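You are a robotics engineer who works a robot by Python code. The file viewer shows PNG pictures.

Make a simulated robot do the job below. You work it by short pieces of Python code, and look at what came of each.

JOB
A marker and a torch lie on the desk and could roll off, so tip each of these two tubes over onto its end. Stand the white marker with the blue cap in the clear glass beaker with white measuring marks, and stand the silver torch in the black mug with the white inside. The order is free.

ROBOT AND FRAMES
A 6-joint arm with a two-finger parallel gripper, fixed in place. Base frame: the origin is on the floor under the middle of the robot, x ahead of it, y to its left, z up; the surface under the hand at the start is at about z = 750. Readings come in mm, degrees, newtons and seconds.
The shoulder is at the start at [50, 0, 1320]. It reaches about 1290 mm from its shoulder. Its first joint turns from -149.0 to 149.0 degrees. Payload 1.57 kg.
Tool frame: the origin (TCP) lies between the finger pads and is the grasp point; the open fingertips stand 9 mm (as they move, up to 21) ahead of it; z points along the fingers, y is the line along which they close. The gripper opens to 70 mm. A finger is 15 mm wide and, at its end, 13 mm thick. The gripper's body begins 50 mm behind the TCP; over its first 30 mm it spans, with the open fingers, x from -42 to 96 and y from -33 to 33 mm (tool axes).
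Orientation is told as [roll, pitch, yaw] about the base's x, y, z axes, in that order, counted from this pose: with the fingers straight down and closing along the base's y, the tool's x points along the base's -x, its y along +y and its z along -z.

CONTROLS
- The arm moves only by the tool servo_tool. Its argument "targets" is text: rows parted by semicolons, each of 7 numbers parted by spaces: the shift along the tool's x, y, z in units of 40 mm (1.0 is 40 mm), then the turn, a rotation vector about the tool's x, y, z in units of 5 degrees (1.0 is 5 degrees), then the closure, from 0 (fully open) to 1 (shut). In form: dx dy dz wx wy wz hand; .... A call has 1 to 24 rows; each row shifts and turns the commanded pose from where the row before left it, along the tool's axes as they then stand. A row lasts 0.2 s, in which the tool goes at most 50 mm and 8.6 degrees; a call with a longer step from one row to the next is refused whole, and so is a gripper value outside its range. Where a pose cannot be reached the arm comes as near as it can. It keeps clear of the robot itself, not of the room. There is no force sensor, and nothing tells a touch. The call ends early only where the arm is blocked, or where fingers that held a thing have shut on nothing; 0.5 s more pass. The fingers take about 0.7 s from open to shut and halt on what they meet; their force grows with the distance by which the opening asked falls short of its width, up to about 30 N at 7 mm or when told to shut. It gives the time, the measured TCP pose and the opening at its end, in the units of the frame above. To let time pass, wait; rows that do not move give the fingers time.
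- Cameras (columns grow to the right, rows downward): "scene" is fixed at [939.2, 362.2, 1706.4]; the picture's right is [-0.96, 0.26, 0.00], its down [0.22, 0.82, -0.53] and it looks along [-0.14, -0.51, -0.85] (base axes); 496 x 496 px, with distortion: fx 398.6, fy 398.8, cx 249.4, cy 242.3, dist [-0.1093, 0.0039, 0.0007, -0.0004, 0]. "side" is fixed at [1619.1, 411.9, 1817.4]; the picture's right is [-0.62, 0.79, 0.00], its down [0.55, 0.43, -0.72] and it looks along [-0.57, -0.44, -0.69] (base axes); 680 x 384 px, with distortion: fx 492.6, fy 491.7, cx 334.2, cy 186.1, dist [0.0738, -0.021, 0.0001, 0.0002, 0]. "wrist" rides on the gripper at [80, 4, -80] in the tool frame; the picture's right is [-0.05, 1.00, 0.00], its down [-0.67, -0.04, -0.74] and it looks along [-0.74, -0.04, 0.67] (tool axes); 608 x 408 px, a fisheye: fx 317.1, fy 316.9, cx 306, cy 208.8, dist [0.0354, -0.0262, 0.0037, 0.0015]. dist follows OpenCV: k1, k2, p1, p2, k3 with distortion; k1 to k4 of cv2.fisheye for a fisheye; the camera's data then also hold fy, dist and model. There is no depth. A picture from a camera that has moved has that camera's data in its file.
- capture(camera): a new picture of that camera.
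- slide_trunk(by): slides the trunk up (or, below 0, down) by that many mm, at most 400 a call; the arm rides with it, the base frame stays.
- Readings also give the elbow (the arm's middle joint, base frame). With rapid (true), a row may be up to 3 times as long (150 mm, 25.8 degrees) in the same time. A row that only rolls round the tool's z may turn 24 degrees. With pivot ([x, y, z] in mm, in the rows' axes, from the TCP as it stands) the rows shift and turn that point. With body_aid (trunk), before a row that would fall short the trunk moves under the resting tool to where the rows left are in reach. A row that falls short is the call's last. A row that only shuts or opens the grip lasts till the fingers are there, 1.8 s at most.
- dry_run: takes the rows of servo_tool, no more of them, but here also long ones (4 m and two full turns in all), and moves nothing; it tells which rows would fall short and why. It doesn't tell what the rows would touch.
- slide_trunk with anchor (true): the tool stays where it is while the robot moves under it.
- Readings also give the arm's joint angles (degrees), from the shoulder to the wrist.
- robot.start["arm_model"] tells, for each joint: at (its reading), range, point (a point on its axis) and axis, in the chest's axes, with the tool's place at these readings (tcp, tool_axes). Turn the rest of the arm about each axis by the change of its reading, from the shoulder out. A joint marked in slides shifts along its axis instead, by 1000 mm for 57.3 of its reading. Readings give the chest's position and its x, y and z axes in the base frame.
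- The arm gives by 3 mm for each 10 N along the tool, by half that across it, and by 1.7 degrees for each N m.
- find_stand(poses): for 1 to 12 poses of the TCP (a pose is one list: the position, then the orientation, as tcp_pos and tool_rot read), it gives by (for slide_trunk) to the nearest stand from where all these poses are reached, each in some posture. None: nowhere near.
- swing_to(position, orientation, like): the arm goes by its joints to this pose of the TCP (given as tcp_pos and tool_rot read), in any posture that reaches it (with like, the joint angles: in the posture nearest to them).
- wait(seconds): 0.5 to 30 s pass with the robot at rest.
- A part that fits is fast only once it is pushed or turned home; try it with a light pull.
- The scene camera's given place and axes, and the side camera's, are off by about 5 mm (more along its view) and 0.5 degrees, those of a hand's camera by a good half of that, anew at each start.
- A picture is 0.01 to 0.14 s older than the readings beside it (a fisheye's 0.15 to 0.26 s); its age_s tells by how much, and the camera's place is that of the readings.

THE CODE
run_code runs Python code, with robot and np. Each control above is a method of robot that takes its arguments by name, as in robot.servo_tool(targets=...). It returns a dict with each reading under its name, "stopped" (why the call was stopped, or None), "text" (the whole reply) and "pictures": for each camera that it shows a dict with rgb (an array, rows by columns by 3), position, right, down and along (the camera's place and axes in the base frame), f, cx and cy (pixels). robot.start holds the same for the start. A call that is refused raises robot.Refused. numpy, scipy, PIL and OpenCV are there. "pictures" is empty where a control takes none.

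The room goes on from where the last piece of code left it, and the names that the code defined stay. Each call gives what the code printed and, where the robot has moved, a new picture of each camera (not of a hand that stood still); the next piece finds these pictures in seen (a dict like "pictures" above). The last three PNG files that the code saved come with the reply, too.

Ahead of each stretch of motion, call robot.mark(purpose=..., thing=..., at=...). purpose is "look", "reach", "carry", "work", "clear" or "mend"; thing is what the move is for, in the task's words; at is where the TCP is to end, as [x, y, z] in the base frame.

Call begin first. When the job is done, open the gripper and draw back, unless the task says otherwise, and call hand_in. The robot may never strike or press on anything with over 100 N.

Request:
begin()

```text
The code runs in /workdir/runs/start0.
time: 0.0
tcp_pos: [569.4, -449.2, 1133.2]
tool_rot: [-0.1, 0.0, -0.1]
grip_width: 69.7
joint angles: [40.9, 0.0, 5.2, 6.5, 0.0, -89.9, -40.9]
elbow: [490.6, -381.8, 1319.3]
trunk travel left (down, up): [-815.0, 155.0]
chest position: [0.8, -0.3, 1320.3]
chest axes: [[1.0, 0.0002, 0.0001], [-0.0002, 1.0, 0.0], [-0.0001, 0.0, 1.0]]
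at 0 s; pictures: scene, wrist, side
```

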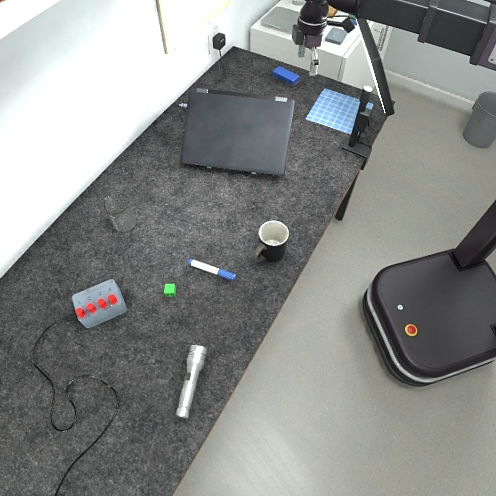

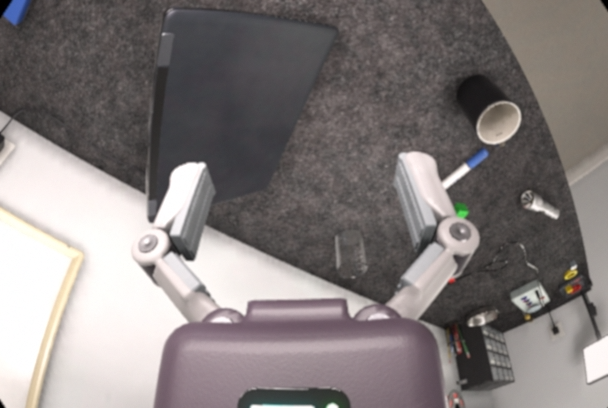

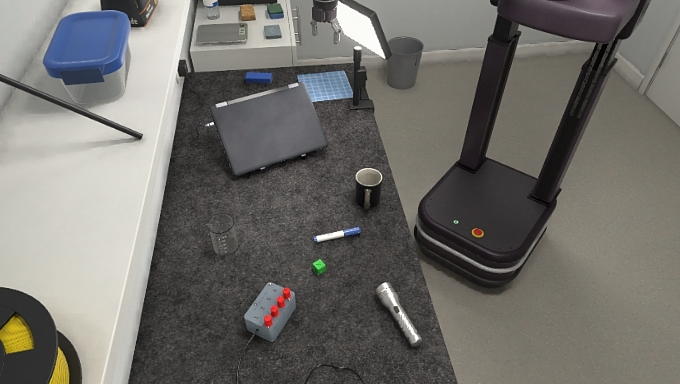

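```python
import cv2, json
from PIL import Image
s=robot.start
for k,v in s.items():
    if k!='pictures': print(k, v)
for c,p in s['pictures'].items():
    print(c,{k:(v if k!='rgb' else v.shape) for k,v in p.items()})
def up(p,box,k,name):
    x0,y0,x1,y1=box
    im=p['rgb'][y0:y1,x0:x1]
    im=cv2.resize(im,None,fx=k,fy=k,interpolation=cv2.INTER_CUBIC)
    Image.fromarray(im).save(name)
P0=s['pictures']
up(P0['scene'],(0,0,496,496),2.5,'a.png')
up(P0['side'],(0,0,680,384),2.5,'b.png')
up(P0['wrist'],(0,0,608,408),2.5,'c.png')
```

```text
stopped None
text time: 0.0
tcp_pos: [569.4, -449.2, 1133.2]
tool_rot: [-0.1, 0.0, -0.1]
grip_width: 69.7
joint angles: [40.9, 0.0, 5.2, 6.5, 0.0, -89.9, -40.9]
elbow: [490.6, -381.8, 1319.3]
trunk travel left (down, up): [-815.0, 155.0]
chest position: [0.8, -0.3, 1320.3]
chest axes: [[1.0, 0.0002, 0.0001], [-0.0002, 1.0, 0.0], [-0.0001, 0.0, 1.0]]
time 0.0
tcp_pos [569.4, -449.2, 1133.2]
tool_rot [-0.1, 0.0, -0.1]
grip_width 69.7
joint angles [40.9, 0.0, 5.2, 6.5, 0.0, -89.9, -40.9]
elbow [490.6, -381.8, 1319.3]
trunk travel left (down, up) [-815.0, 155.0]
chest position [0.8, -0.3, 1320.3]
chest axes [[1.0, 0.0002, 0.0001], [-0.0002, 1.0, 0.0], [-0.0001, 0.0, 1.0]]
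arm_model {'at': [40.87, 0.01, 5.25, 6.53, -0.02, -89.91, -40.85], 'range': [[-147.0, 147.0], [0.0, 0.0], [0.0, 18.0], [0.0, 18.0], [-164.0, 164.0], [-115.0, 115.0], [-172.0, 172.0]], 'point': [[50.1, 0.0, -109.9], [50.1, 0.0, 0.1], [391.6, -295.5, 0.1], [493.0, -383.2, 0.1], [493.0, -383.2, 0.1], [568.6, -448.6, 0.1], [568.7, -448.7, -64.9]], 'axis': [[-0.0001, 0.0, -1.0], [0.0, 0.0, 0.0], [0.7563, -0.6543, 0.0], [0.7563, -0.6543, 0.0], [0.7563, -0.6543, 0.0], [-0.6543, -0.7562, 0.0004], [0.0009, -0.0013, -1.0]], 'slides': [False, False, True, True, False, False, False], 'tcp': [568.8, -448.8, -186.0], 'tool_axes': [[-1.0, 0.0002, -0.0009], [0.0002, 1.0, -0.0013], [0.0009, -0.0013, -1.0]]}
scene {'position': array([ 939.2,  362.2, 1706.4]), 'right': array([-0.9648,  0.2628,  0.    ]), 'down': array([ 0.223 ,  0.8187, -0.5292]), 'along': array([-0.1391, -0.5106, -0.8485]), 'f': 398.6, 'cx': 249.4, 'cy': 242.3, 'fy': 398.8, 'dist': array([-0.1093,  0.0039,  0.0007, -0.0004,  0.    ]), 'model': 'radial', 'age_s': 0.047, 'rgb': (496, 496, 3)}
wrist {'position': array([ 488.1, -444.7, 1212.8]), 'right': array([ 0.0535,  0.9986, -0.0014]), 'down': array([ 0.6638, -0.0346,  0.7472]), 'along': array([ 0.746 , -0.0409, -0.6647]), 'f': 317.1, 'cx': 306.0, 'cy': 208.8, 'fy': 316.9, 'dist': array([ 0.0354, -0.0262,  0.0037,  0.0015]), 'model': 'fisheye', 'age_s': 0.225, 'rgb': (408, 608, 3)}
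side {'position': array([1619.1,  411.9, 1817.4]), 'right': array([-0.6156,  0.788 ,  0.    ]), 'down': array([ 0.5459,  0.4264, -0.7213]), 'along': array([-0.5684, -0.444 , -0.6927]), 'f': 492.6, 'cx': 334.2, 'cy': 186.1, 'fy': 491.7, 'dist': array([ 0.0738, -0.021 ,  0.0001,  0.0002,  0.    ]), 'model': 'radial', 'age_s': 0.025, 'rgb': (384, 680, 3)}
at 0 s; pictures: a.png, b.png, c.png
```

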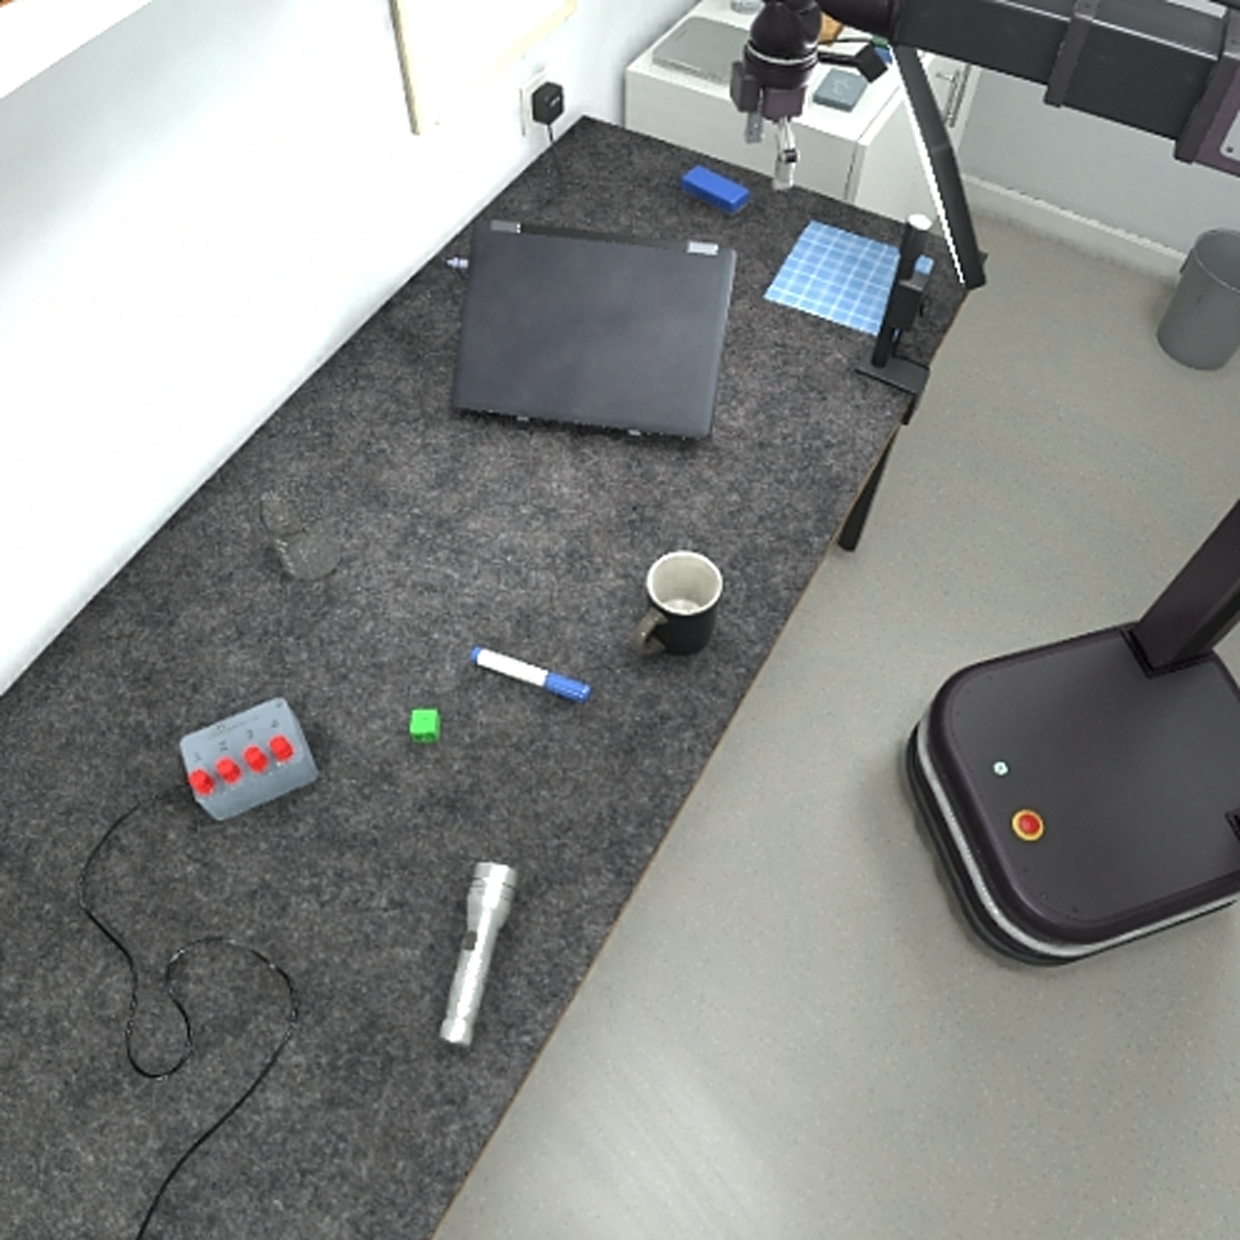

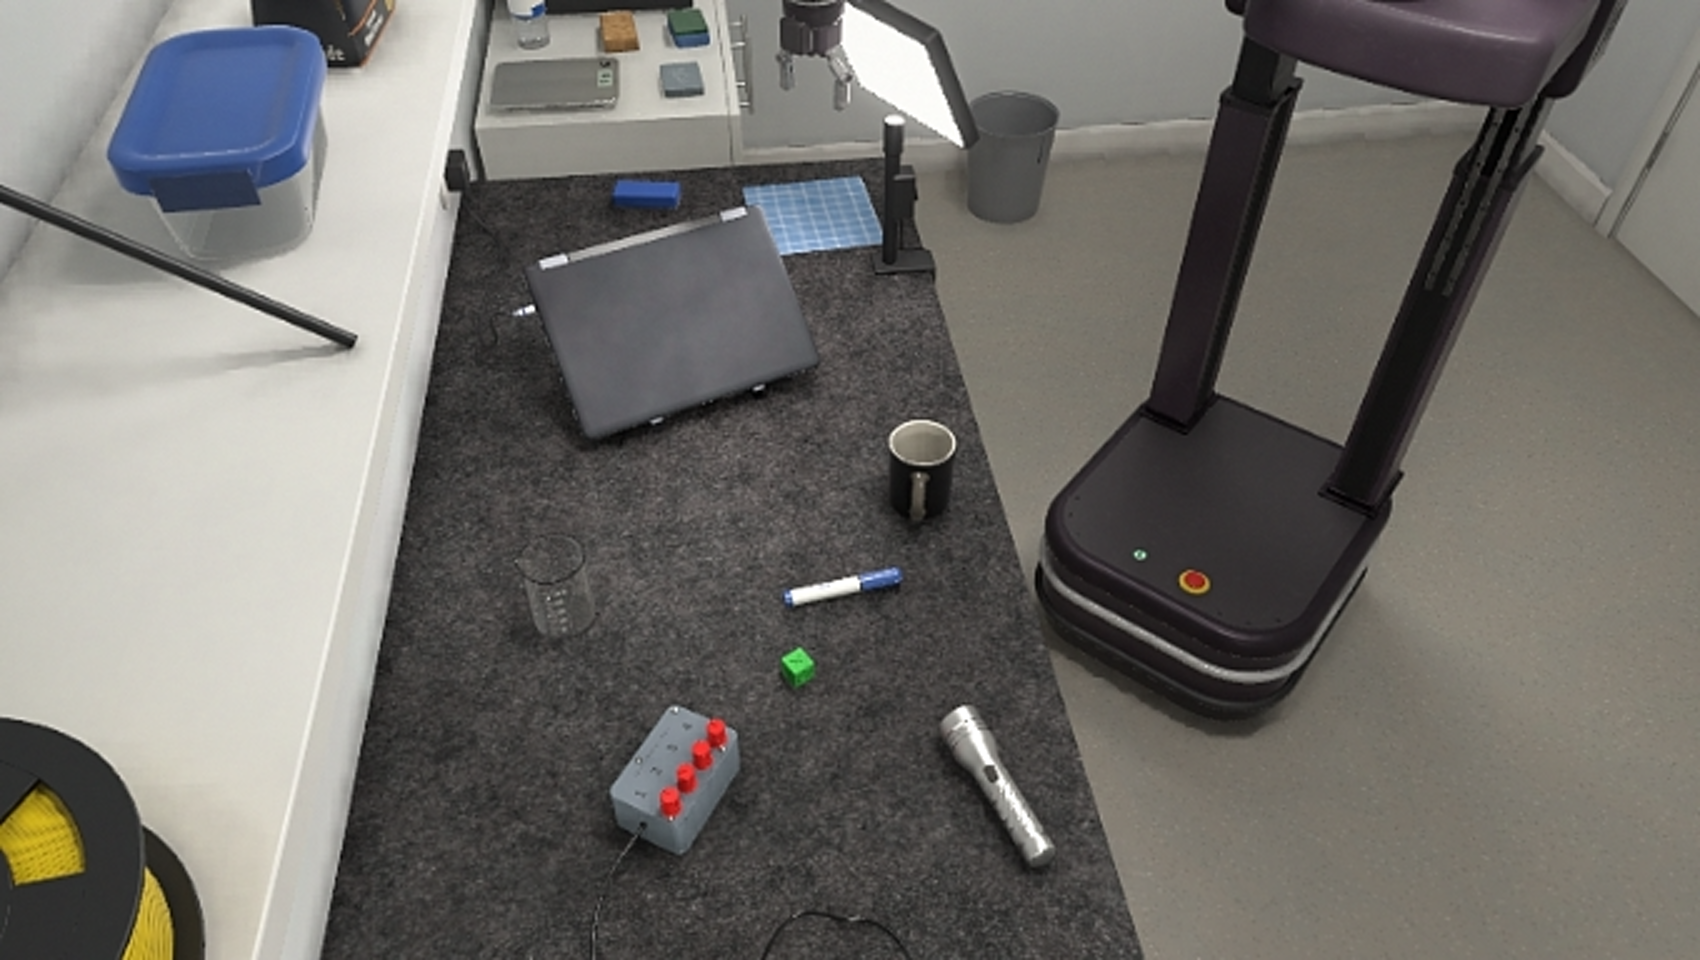

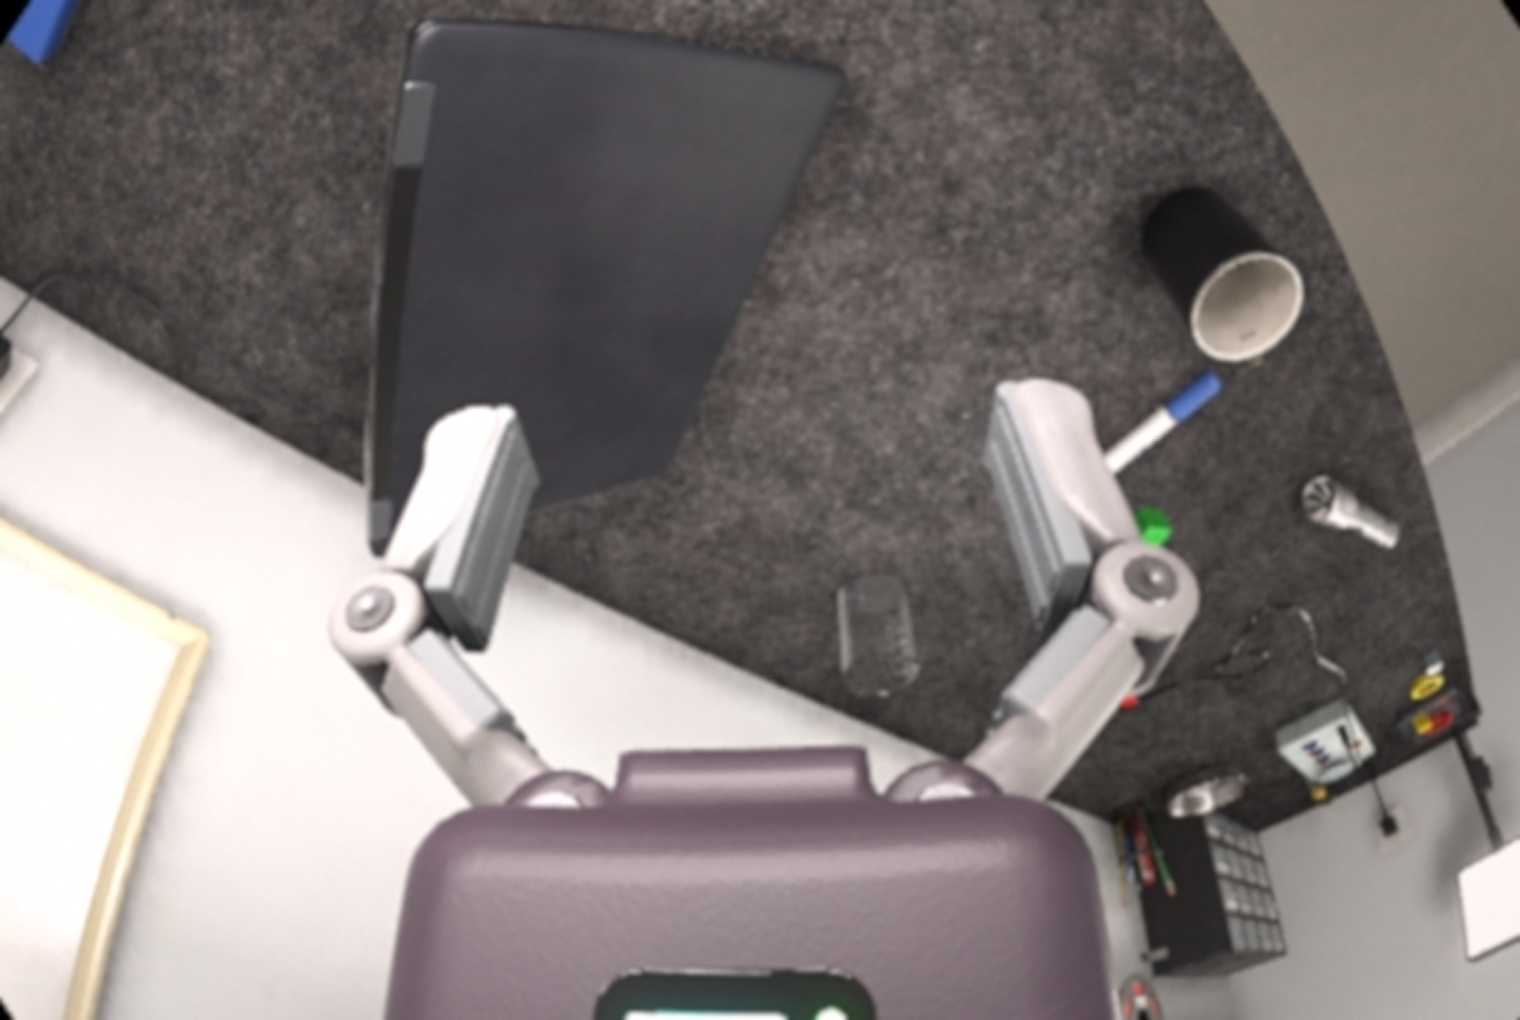

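```python
from scipy.spatial.transform import Rotation as Rot
from scipy.optimize import least_squares
np.set_printoptions(precision=1,suppress=True,linewidth=160)
def Kof(p): return np.array([[p['f'],0,p['cx']],[0,p['fy'],p['cy']],[0,0,1.]])
def Rof(p):
    R=np.array([p['right'],p['down'],p['along']],float)
    u,_,vt=np.linalg.svd(R); return u@vt
def proj(p,X):
    X=np.atleast_2d(np.array(X,float)); Xc=(X-p['position'])@Rof(p).T
    d=np.array(p['dist'],float)
    if p['model']=='fisheye':
        r=np.hypot(Xc[:,0],Xc[:,1]); th=np.arctan2(r,Xc[:,2])
        td=th*(1+d[0]*th**2+d[1]*th**4+d[2]*th**6+d[3]*th**8)
        k=td/np.maximum(r,1e-9)
        return np.c_[p['cx']+p['f']*k*Xc[:,0],p['cy']+p['fy']*k*Xc[:,1]]
    return cv2.projectPoints(Xc.reshape(-1,1,3),np.zeros(3),np.zeros(3),Kof(p),d)[0].reshape(-1,2)
def ray(p,uv):
    uv=np.array(uv,float).reshape(-1,1,2); d=np.array(p['dist'],float)
    if p['model']=='fisheye': n=cv2.fisheye.undistortPoints(uv,Kof(p),d)
    else: n=cv2.undistortPoints(uv,Kof(p),d)
    v=np.r_[n.ravel(),1]@Rof(p); return v/np.linalg.norm(v)
def onz(p,uv,z):
    v=ray(p,uv); return p['position']+v*(z-p['position'][2])/v[2]
def tri(obs):
    A=np.zeros((3,3));b=np.zeros(3)
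    for p,uv in obs:
        v=ray(p,uv);M=np.eye(3)-np.outer(v,v);A+=M;b+=M@p['position']
    X=np.linalg.solve(A,b)
    return X,[ (proj(p,X)[0]-uv).round(1) for p,uv in obs]
def avg(cam,n=8):
    ims=[]
    for i in range(n):
        r=robot.capture(camera=cam); p=r['pictures'][cam]; ims.append(p['rgb'].astype(float))
    p=dict(p); p['rgb']=np.mean(ims,0).round().astype(np.uint8); return p
def crop(p,box,k,gamma=1.0,grid=10,pts=None,curves=None):
    x0,y0,x1,y1=box
    im=p['rgb'][y0:y1,x0:x1].astype(np.float32)/255
    im=cv2.resize(im,None,fx=k,fy=k,interpolation=cv2.INTER_CUBIC).clip(0,1)**gamma
    im=np.ascontiguousarray((im*255).astype(np.uint8))
    f=lambda u,v:(int(round((u-x0+.5)*k-.5)),int(round((v-y0+.5)*k-.5)))
    if grid:
        for u in range((x0//grid+1)*grid,x1,grid):
            a=f(u,y0)[0]; cv2.line(im,(a,0),(a,8),(255,255,0),1); cv2.putText(im,str(u),(a-12,20),0,.38,(255,255,0),1)
            for v in range((y0//grid+1)*grid,y1,grid): cv2.circle(im,f(u,v),1,(255,255,0),-1)
        for v in range((y0//grid+1)*grid,y1,grid):
            a=f(x0,v)[1]; cv2.line(im,(0,a),(8,a),(255,255,0),1); cv2.putText(im,str(v),(10,a+4),0,.38,(255,255,0),1)
    if pts is not None:
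        for u,v in pts: cv2.circle(im,f(u,v),2,(255,0,0),-1)
    if curves is not None:
        for c in curves:
            cv2.polylines(im,[np.array([f(u,v) for u,v in c],np.int32)],False,(0,255,0),1,cv2.LINE_AA)
    return im
def save(ims,name):
    if not isinstance(ims,list): ims=[ims]
    h=max(i.shape[0] for i in ims)
    Image.fromarray(np.hstack([np.pad(i,((0,h-i.shape[0]),(0,4),(0,0))) for i in ims])).save(name)
S0=avg('scene');D0=avg('side');W0=avg('wrist')
save([crop(S0,(85,175,155,245),10,.7),crop(D0,(188,200,258,270),10,.7)],'a.png')
save([crop(S0,(175,210,295,305),8,.8),crop(D0,(300,160,395,285),8,.8)],'b.png')
save([crop(S0,(155,335,225,425),10),crop(D0,(360,270,440,360),10)],'c.png')
```

```text
at 0 s; pictures: a.png, b.png, c.png
```

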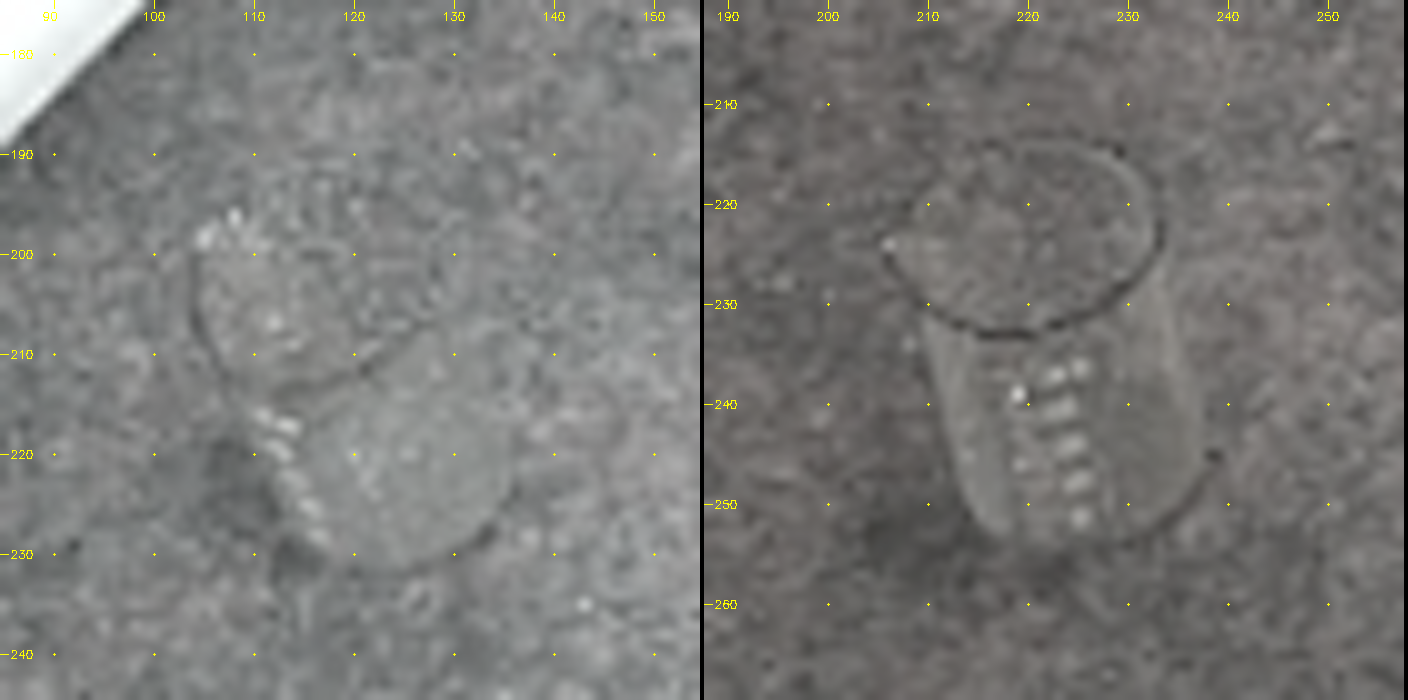

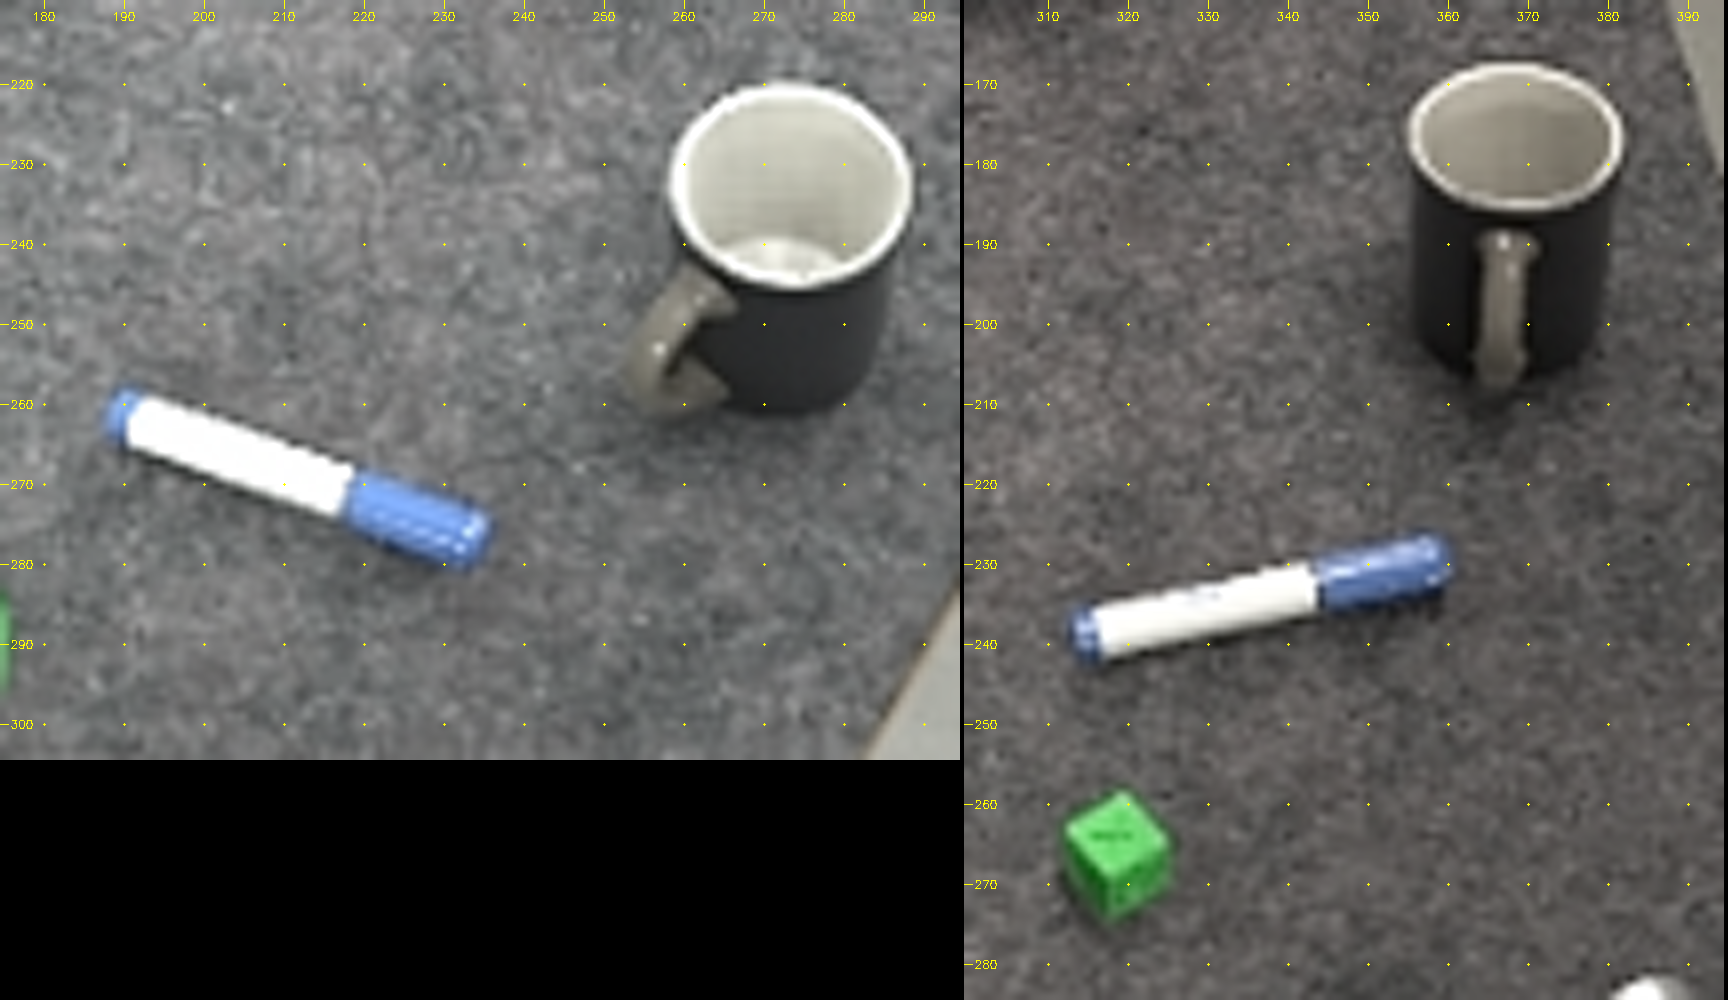

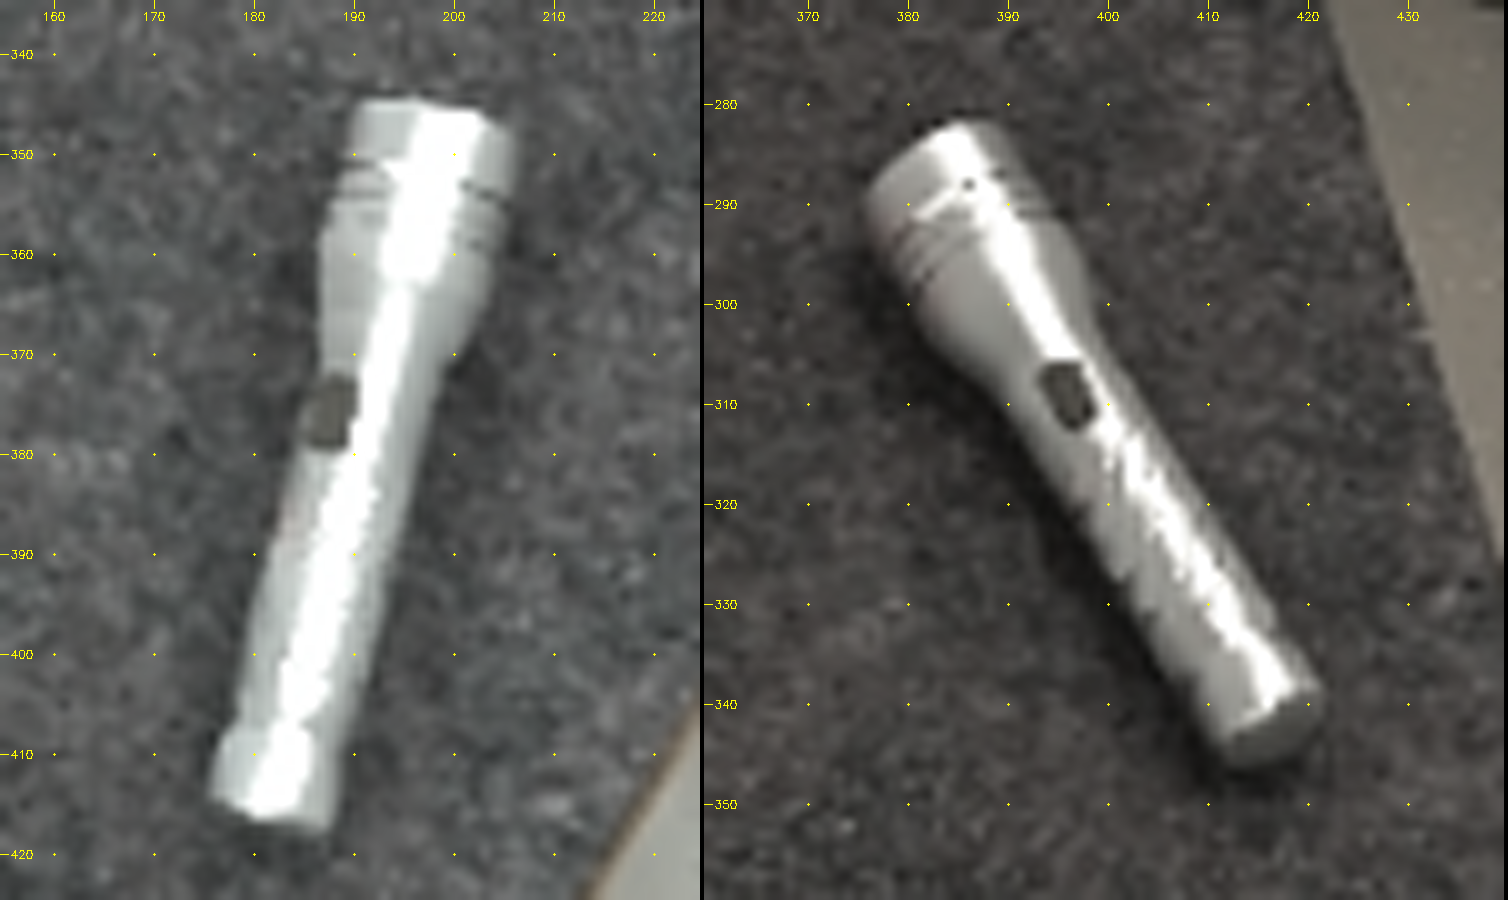

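```python
F={'mug':((273.3,232.6),(368.5,176.5)),
'mk_tail':((188.2,260.9),(313.0,239.0)),
'mk_cap':((235.3,277.7),(360.3,229.5)),
'mk_mid':((218,271),(343.6,232.8)),
't_head':((198.3,346.5),(382.5,287.5)),
't_tail':((181.3,415.8),(416.3,342.3)),
't_btn':((187.6,375.8),(395.9,308.9)),
'bk_top':((116.8,202.5),(220.5,223.3)),
'bk_bot':((125,221),(226,245.5)),
}
for k,(a,b) in F.items():
    print(k,*tri([(S0,a),(D0,b)]))
save([crop(W0,(430,60,570,240),6,.8),crop(W0,(320,215,385,290),10,.7)],'a.png')
save([crop(S0,(280,0,370,90),8,.8),crop(D0,(295,0,375,70),10,.8)],'b.png')
save([crop(S0,(60,265,190,340),7,.8),crop(D0,(235,250,335,350),8,.8)],'c.png')
```

```text
mug [ 733.4 -157.9  853.5] [array([0.3, 1.7]), array([-1. , -1.2])]
mk_tail [ 960.6 -181.2  770.8] [array([0.4, 1.9]), array([-1.2, -1.4])]
mk_cap [ 850.4 -100.   768.5] [array([0.4, 2.1]), array([-1.4, -1.4])]
mk_mid [ 890.  -129.6  770.2] [array([0.5, 2.3]), array([-1.5, -1.6])]
t_head [980.8  60.5 780. ] [array([0.6, 2.6]), array([-1.9, -1.7])]
t_tail [1050.6  201.7  768.6] [array([0.6, 2.4]), array([-1.9, -1.5])]
t_btn [1017.8  123.5  789.8] [array([0.5, 2.3]), array([-1.8, -1.5])]
bk_top [1115.6 -366.4  847.3] [array([0.4, 2.3]), array([-1.4, -2. ])]
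bk_bot [1116.1 -365.6  758.1] [array([0.5, 2.6]), array([-1.7, -2.3])]
at 0 s; pictures: a.png, b.png, c.png
```

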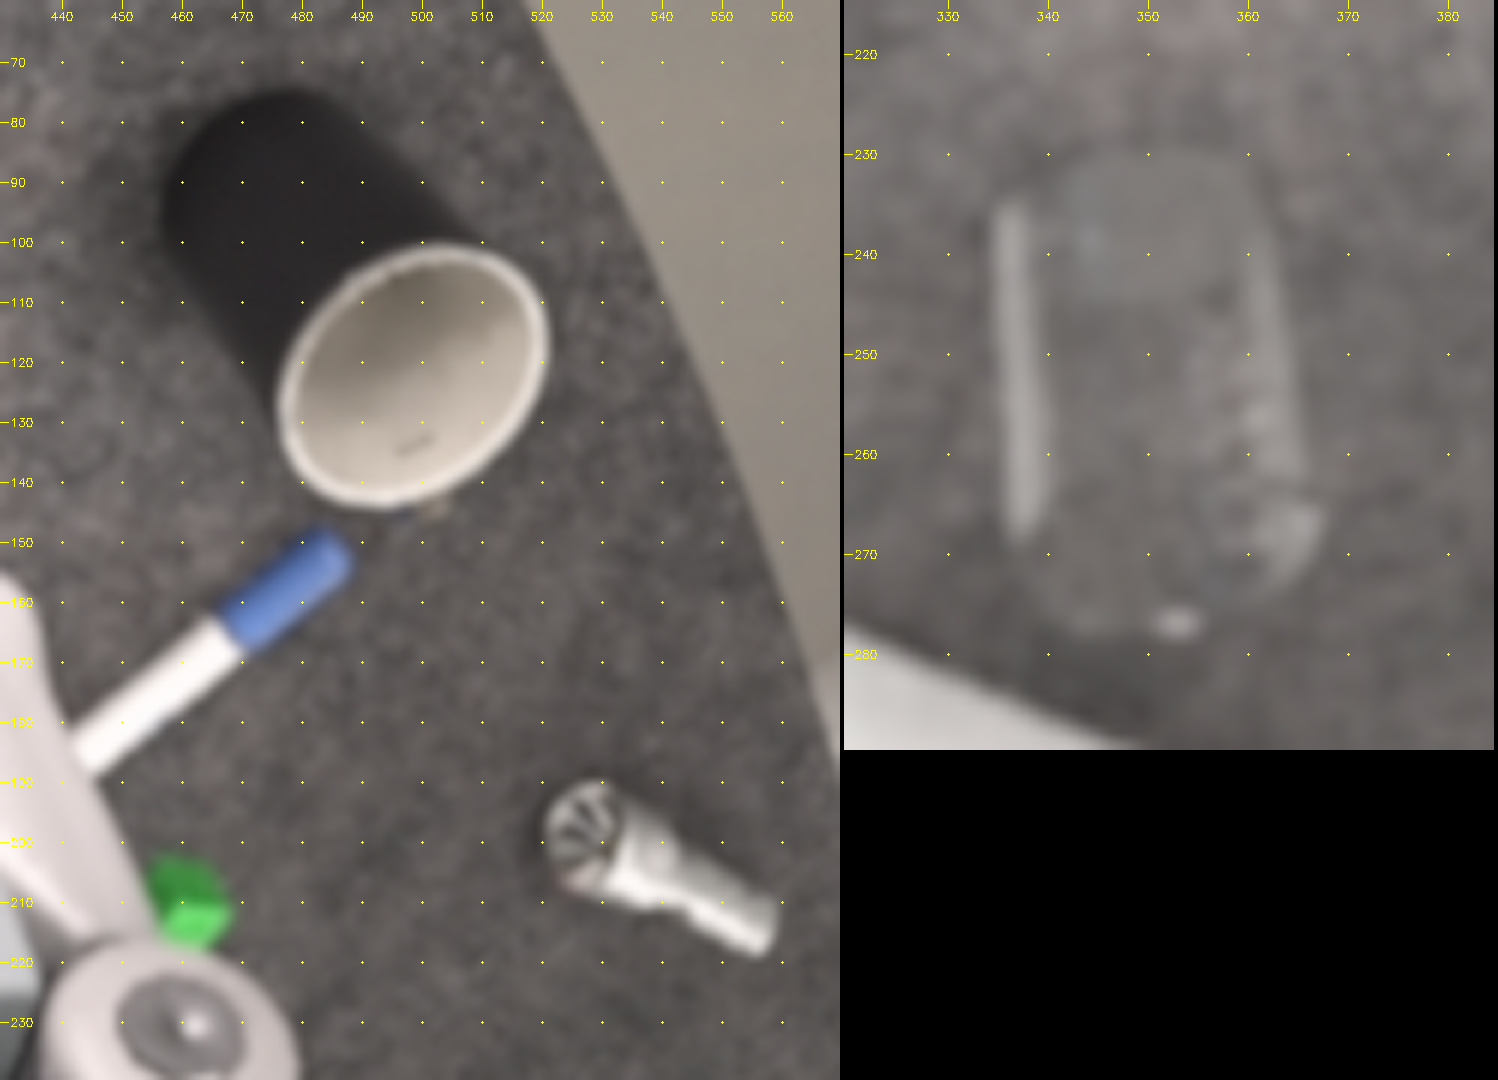

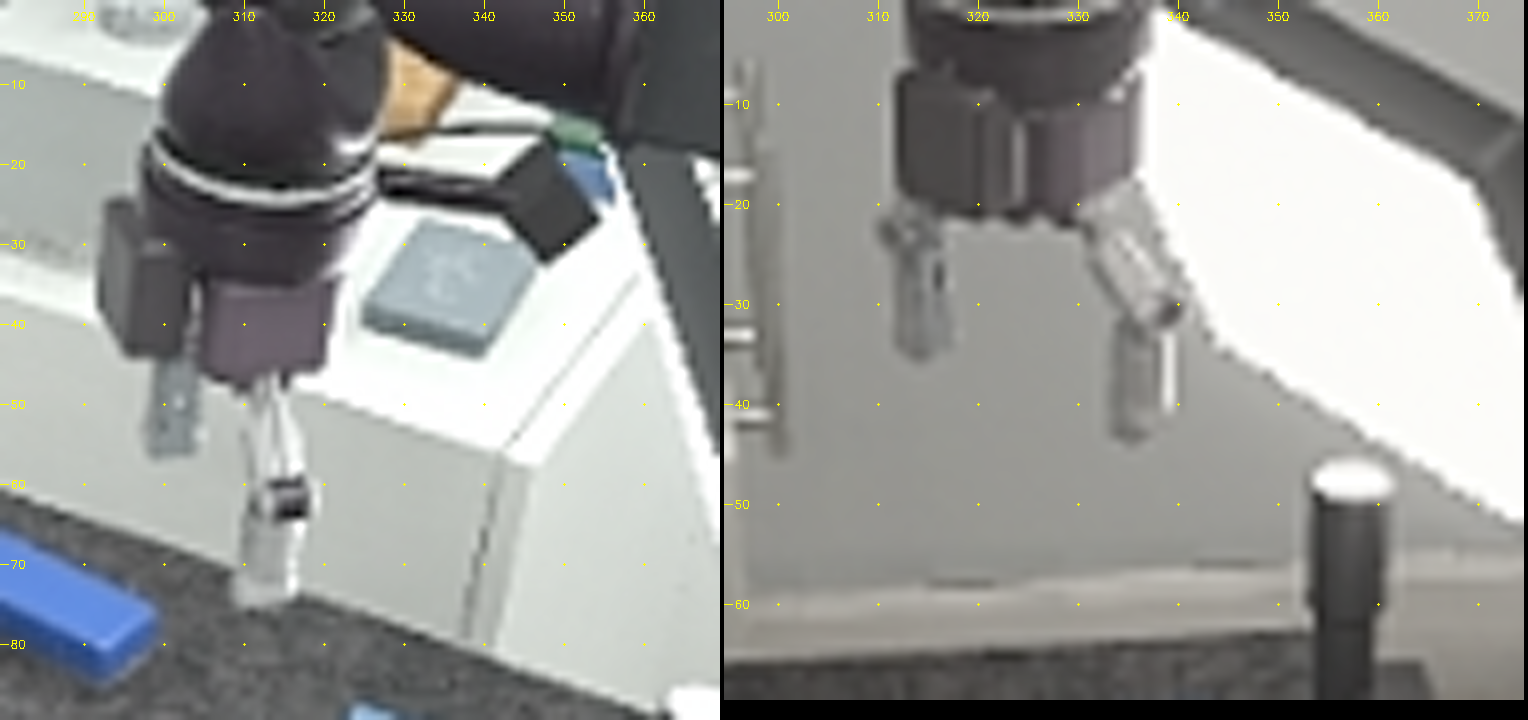

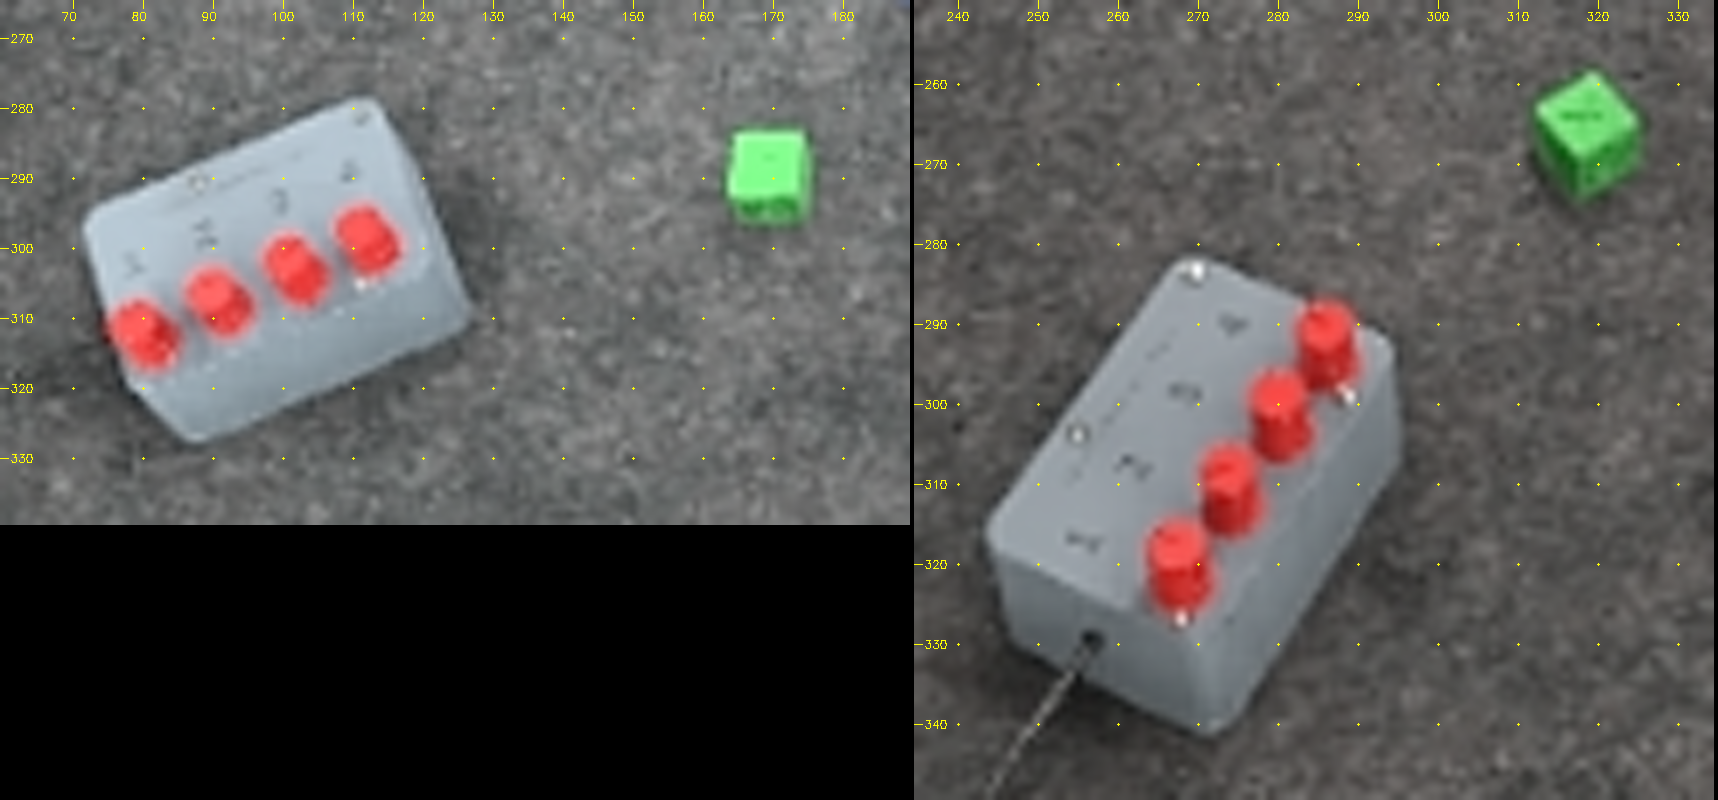

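```python
R0=np.diag([-1.,1,-1])
def Rtool(rpy): return Rot.from_euler('xyz',rpy,degrees=True).as_matrix()@R0
def rpy(R): return Rot.from_matrix(R@R0.T).as_euler('xyz',degrees=True)
T0=(np.array(s['tcp_pos']),Rtool(s['tool_rot']))
for y in (-40,40):
    X=T0[0]+T0[1]@[0,y,9]; print(proj(S0,X),proj(D0,X),proj(W0,X))
def adj(p,d):
    q=dict(p);R=Rof(p)
    q['position']=p['position']+d[:3]@R
    R2=Rot.from_rotvec(np.radians(d[3:])).as_matrix()@R
    q['right'],q['down'],q['along']=R2; return q
OBS={k:[('s',S0,a,.6),('d',D0,b,.6)] for k,(a,b) in F.items()}
OBS['mug'].append(('w',W0,(498.5,122.2),.8))
OBS['mk_cap'].append(('w',W0,(486.3,150.8),1))
OBS['mk_mid'].append(('w',W0,(468.2,165.3),1))
OBS['t_head'].append(('w',W0,(527,199),1))
OBS['bk_top'].append(('w',W0,(351,269.5),1.5))
OBS['bk_bot'].append(('w',W0,(348.5,237),1.5))
OBS['cube']=[('s',S0,(169.2,287.9),.5),('d',D0,(318.7,263.9),.5),('w',W0,(462,214.3),1)]
for i,(a,b) in enumerate([((78.6,311),(267.3,317.8)),((89.6,306.2),(273.6,308.3)),((100.6,301.5),(279.8,299)),((111,297),(285.8,290.2))]):
    OBS['k%d'%i]=[('s',S0,a,.6),('d',D0,b,.6)]
OBS['estop']=[('s',S0,(411,329.8),.7),('d',D0,(477.6,231.9),.7)]
OBS['led']=[('s',S0,(400,307),.7),('d',D0,(455.7,221.3),.7)]
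OBS['pole']=[('s',S0,(367.3,88.8),.7),('d',D0,(357.3,47.7),.7)]
OBS['hingeR']=[('s',S0,(281,98.8),.7),('d',D0,(293.3,85.4),.7),('w',W0,(165,49),2)]
OBS['hingeL']=[('s',S0,(202,90.8),.7),('d',D0,(221,104.5),.7)]
KN=[('s',S0,(301,55.8),T0[0]+T0[1]@[0,-39,9],.8),('s',S0,(312.5,74),T0[0]+T0[1]@[0,39,9],.8),
    ('d',D0,(314.3,34.8),T0[0]+T0[1]@[0,-39,9],.8),('d',D0,(335.5,42.8),T0[0]+T0[1]@[0,39,9],.8)]
def BA():
    keys=list(OBS); X0=np.array([tri([(o[1],o[2]) for o in OBS[k]])[0] for k in keys])
    idx={'s':0,'d':6,'w':12}
    sig=np.r_[3,3,5,.35,.35,.35,3,3,5,.35,.35,.35,2,2,3,.2,.2,.2]
    def res(x):
        r=[x[:18]/sig]; X=x[18:].reshape(-1,3); cache={}
        def cam(c,p):
            if id(p) not in cache: cache[id(p)]=adj(p,x[idx[c]:idx[c]+6])
            return cache[id(p)]
        for k,Xk in zip(keys,X):
            for c,p,uv,sg in OBS[k]: r.append((proj(cam(c,p),Xk)[0]-uv)/sg)
        for c,p,uv,Xk,sg in KN: r.append((proj(cam(c,p),Xk)[0]-uv)/sg)
        return np.concatenate(r)
    o=least_squares(res,np.r_[np.zeros(18),X0.ravel()],loss='soft_l1',f_scale=2)
    cal={c:o.x[i:i+6] for c,i in idx.items()}
    cov=np.linalg.inv(o.jac.T@o.jac); sd=np.sqrt(np.diag(cov))[18:].reshape(-1,3)
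    PT=dict(zip(keys,o.x[18:].reshape(-1,3)))
    for c in cal: print(c,[round(v,2) for v in cal[c]])
    for k,d in zip(keys,sd): print(k,PT[k],'+-',d,[ (proj(adj(p,cal[c]),PT[k])[0]-uv).round(1).tolist() for c,p,uv,sg in OBS[k]])
    print([(proj(adj(p,cal[c]),X)[0]-uv).round(1).tolist() for c,p,uv,X,sg in KN])
    return cal,PT
cal,PT=BA()
S=adj(S0,cal['s']);D=adj(D0,cal['d']);W=adj(W0,cal['w'])
print('wall/desk',onz(S,(233,46),750),onz(S,(0,278),750),onz(D,(186,73),750),onz(D,(129,383),750))
print('edge',onz(S,(362,168),750),onz(S,(173,495),750),onz(D,(374,110),750),onz(D,(457,383),750))
print('lamp',tri([(S,(389,114)),(D,(387,58))]))
for z in (1200,1300,1350,1400,1450):
    print('shelf',z,onz(D,(190,0),z),onz(D,(100,383),z),onz(S,(0,38),z),onz(S,(55,0),z))
```

```text
[[302.   55.9]] [[312.8  32.8]] [[204.9 181.8]]
[[313.1  74.2]] [[333.9  40.9]] [[409.3 174. ]]
s [np.float64(0.71), np.float64(0.08), np.float64(-1.02), np.float64(0.04), np.float64(-0.18), np.float64(0.18)]
d [np.float64(-0.27), np.float64(-0.45), np.float64(0.1), np.float64(-0.17), np.float64(0.27), np.float64(-0.24)]
w [np.float64(0.47), np.float64(0.06), np.float64(1.93), np.float64(-0.02), np.float64(0.0), np.float64(-0.08)]
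mug [ 725.  -168.1  842.1] +- [2.1 2.1 2.5] [[0.5, 0.0], [-0.0, 0.2], [-0.2, 0.3]]
mk_tail [ 956.9 -189.5  762.4] +- [2.6 3.4 4.8] [[-0.0, -0.0], [0.0, 0.0]]
mk_cap [ 845.3 -108.6  758.5] +- [2.3 2.4 3.1] [[-0.0, 0.1], [-0.3, -0.0], [0.4, -0.2]]
mk_mid [ 884.5 -139.   758.8] +- [2.3 2.4 3.1] [[0.4, 0.3], [-0.4, -0.1], [0.0, 0.3]]
t_head [977.2  54.5 771. ] +- [2.5 2.6 3.5] [[0.1, 0.4], [-0.4, -0.2], [0.2, -0.0]]
t_tail [1047.7  197.5  760.4] +- [2.8 2.8 4.6] [[-0.0, -0.0], [0.0, 0.0]]
t_btn [1014.7  118.6  781.8] +- [2.7 2.7 4.5] [[0.0, 0.0], [-0.0, -0.0]]
bk_top [1114.  -375.   841.9] +- [2.3 3.1 3.4] [[-0.1, 0.3], [-0.2, -0.4], [0.5, -1.0]]
bk_bot [1114.2 -374.7  751. ] +- [2.4 3.3 3.9] [[-0.0, 0.7], [-0.3, -0.6], [-0.1, -0.3]]
cube [1019.5 -116.7  773.4] +- [2.3 2.6 3.2] [[-0.1, 0.1], [0.2, -0.1], [-0.6, 0.1]]
k0 [1238.2  -86.2  824.9] +- [2.6 3.1 4.1] [[-0.1, -0.4], [0.2, 0.2]]
k1 [1211.1  -92.4  824. ] +- [2.6 3.1 4.1] [[-0.1, -0.3], [0.2, 0.2]]
k2 [1183.7  -98.3  823.5] +- [2.6 3.1 4.1] [[-0.1, -0.3], [0.2, 0.2]]
k3 [1157.4 -103.3  824.3] +- [2.5 3.  4.1] [[-0.1, -0.2], [0.2, 0.2]]
estop [205.2  41.4 272.2] +- [11.   4.7 15.8] [[-0.1, -0.1], [0.1, 0.1]]
led [203.1 -57.8 267.7] +- [11.1  5.5 16. ] [[-0.1, -0.2], [0.2, 0.1]]
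pole [ 350.  -486.5  989.3] +- [6.7 7.1 6.3] [[-0.0, -0.2], [0.1, 0.3]]
hingeR [ 576.5 -586.8  917.1] +- [2.2 3.3 3.4] [[0.1, 0.0], [-0.4, -0.2], [0.7, -0.5]]
hingeL [ 803.1 -691.3  916.6] +- [3.3 6.6 5.5] [[-0.0, -0.4], [0.2, 0.4]]
[[0.1, 0.3], [-0.6, -0.0], [0.5, -0.0], [-0.1, -0.3]]
wall/desk [  588.2 -1178.4   750. ] [1482.2 -278.7  750. ] [  583.4 -1177.6   750. ] [1507.4 -253.3  750. ]
edge [ 349.9 -391.   750. ] [1097.6  351.3  750. ] [ 326.7 -418.9  750. ] [1069.8  314.1  750. ]
lamp (array([ 332. , -377. ,  980.9]), [array([0. , 0.2]), array([-0.1, -0.2])])
shelf 1200 [ 744.4 -816.9 1200. ] [1576.1   -2.1 1200. ] [1297.  -681.9 1200. ] [1162.8 -833.3 1200. ]
shelf 1300 [ 886. -618. 1300.] [1583.    64.8 1300. ] [1226.3 -475.9 1300. ] [1118.6 -597.5 1300. ]
shelf 1350 [ 956.8 -518.6 1350. ] [1586.5   98.3 1350. ] [1191.  -372.9 1350. ] [1096.5 -479.5 1350. ]
shelf 1400 [1027.6 -419.2 1400. ] [1589.9  131.8 1400. ] [1155.7 -269.9 1400. ] [1074.4 -361.6 1400. ]
shelf 1450 [1098.4 -319.7 1450. ] [1593.4  165.3 1450. ] [1120.4 -166.9 1450. ] [1052.3 -243.7 1450. ]
at 0 s; pictures: none, as the robot has not moved
```

```python
save([crop(S0,(320,0,420,170),6,.7),crop(D0,(310,0,410,120),7,.7)],'a.png')
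save([crop(W0,(120,140,490,340),4,.9,grid=20)],'b.png')
save([crop(S0,(280,0,496,100),7,.6)],'c.png')
print('handle',tri([(S,(256.5,253)),(D,(366.7,197))]))
# pad corners on the inner faces (y=+-35) in tool frame
def tool_pt_on_y(p,T,uv,y):
    o=T[1].T@(p['position']-T[0]); v=T[1].T@ray(p,uv); return o+v*(y-o[1])/v[1]
for uv in [(205,163),(215,192),(183,240),(194,259)]: print(tool_pt_on_y(W,T0,uv,-34.85))
for uv in [(400,154),(394,184),(424,228),(416,252)]: print(tool_pt_on_y(W,T0,uv,34.85))
```

```text
handle (array([ 781.5, -132.6,  823.1]), [array([-0.1, -0.4]), array([0.3, 0.3])])
[ 11.5 -34.9   6.1]
[ -3.1 -34.9   5.9]
[ 10.2 -34.9 -26.7]
[  0.1 -34.9 -26.7]
[ 9.1 34.9  9.4]
[-6.2 34.9  9.7]
[  9.5  34.9 -24.7]
[ -1.9  34.9 -25.3]
at 0 s; pictures: a.png, b.png, c.png
```

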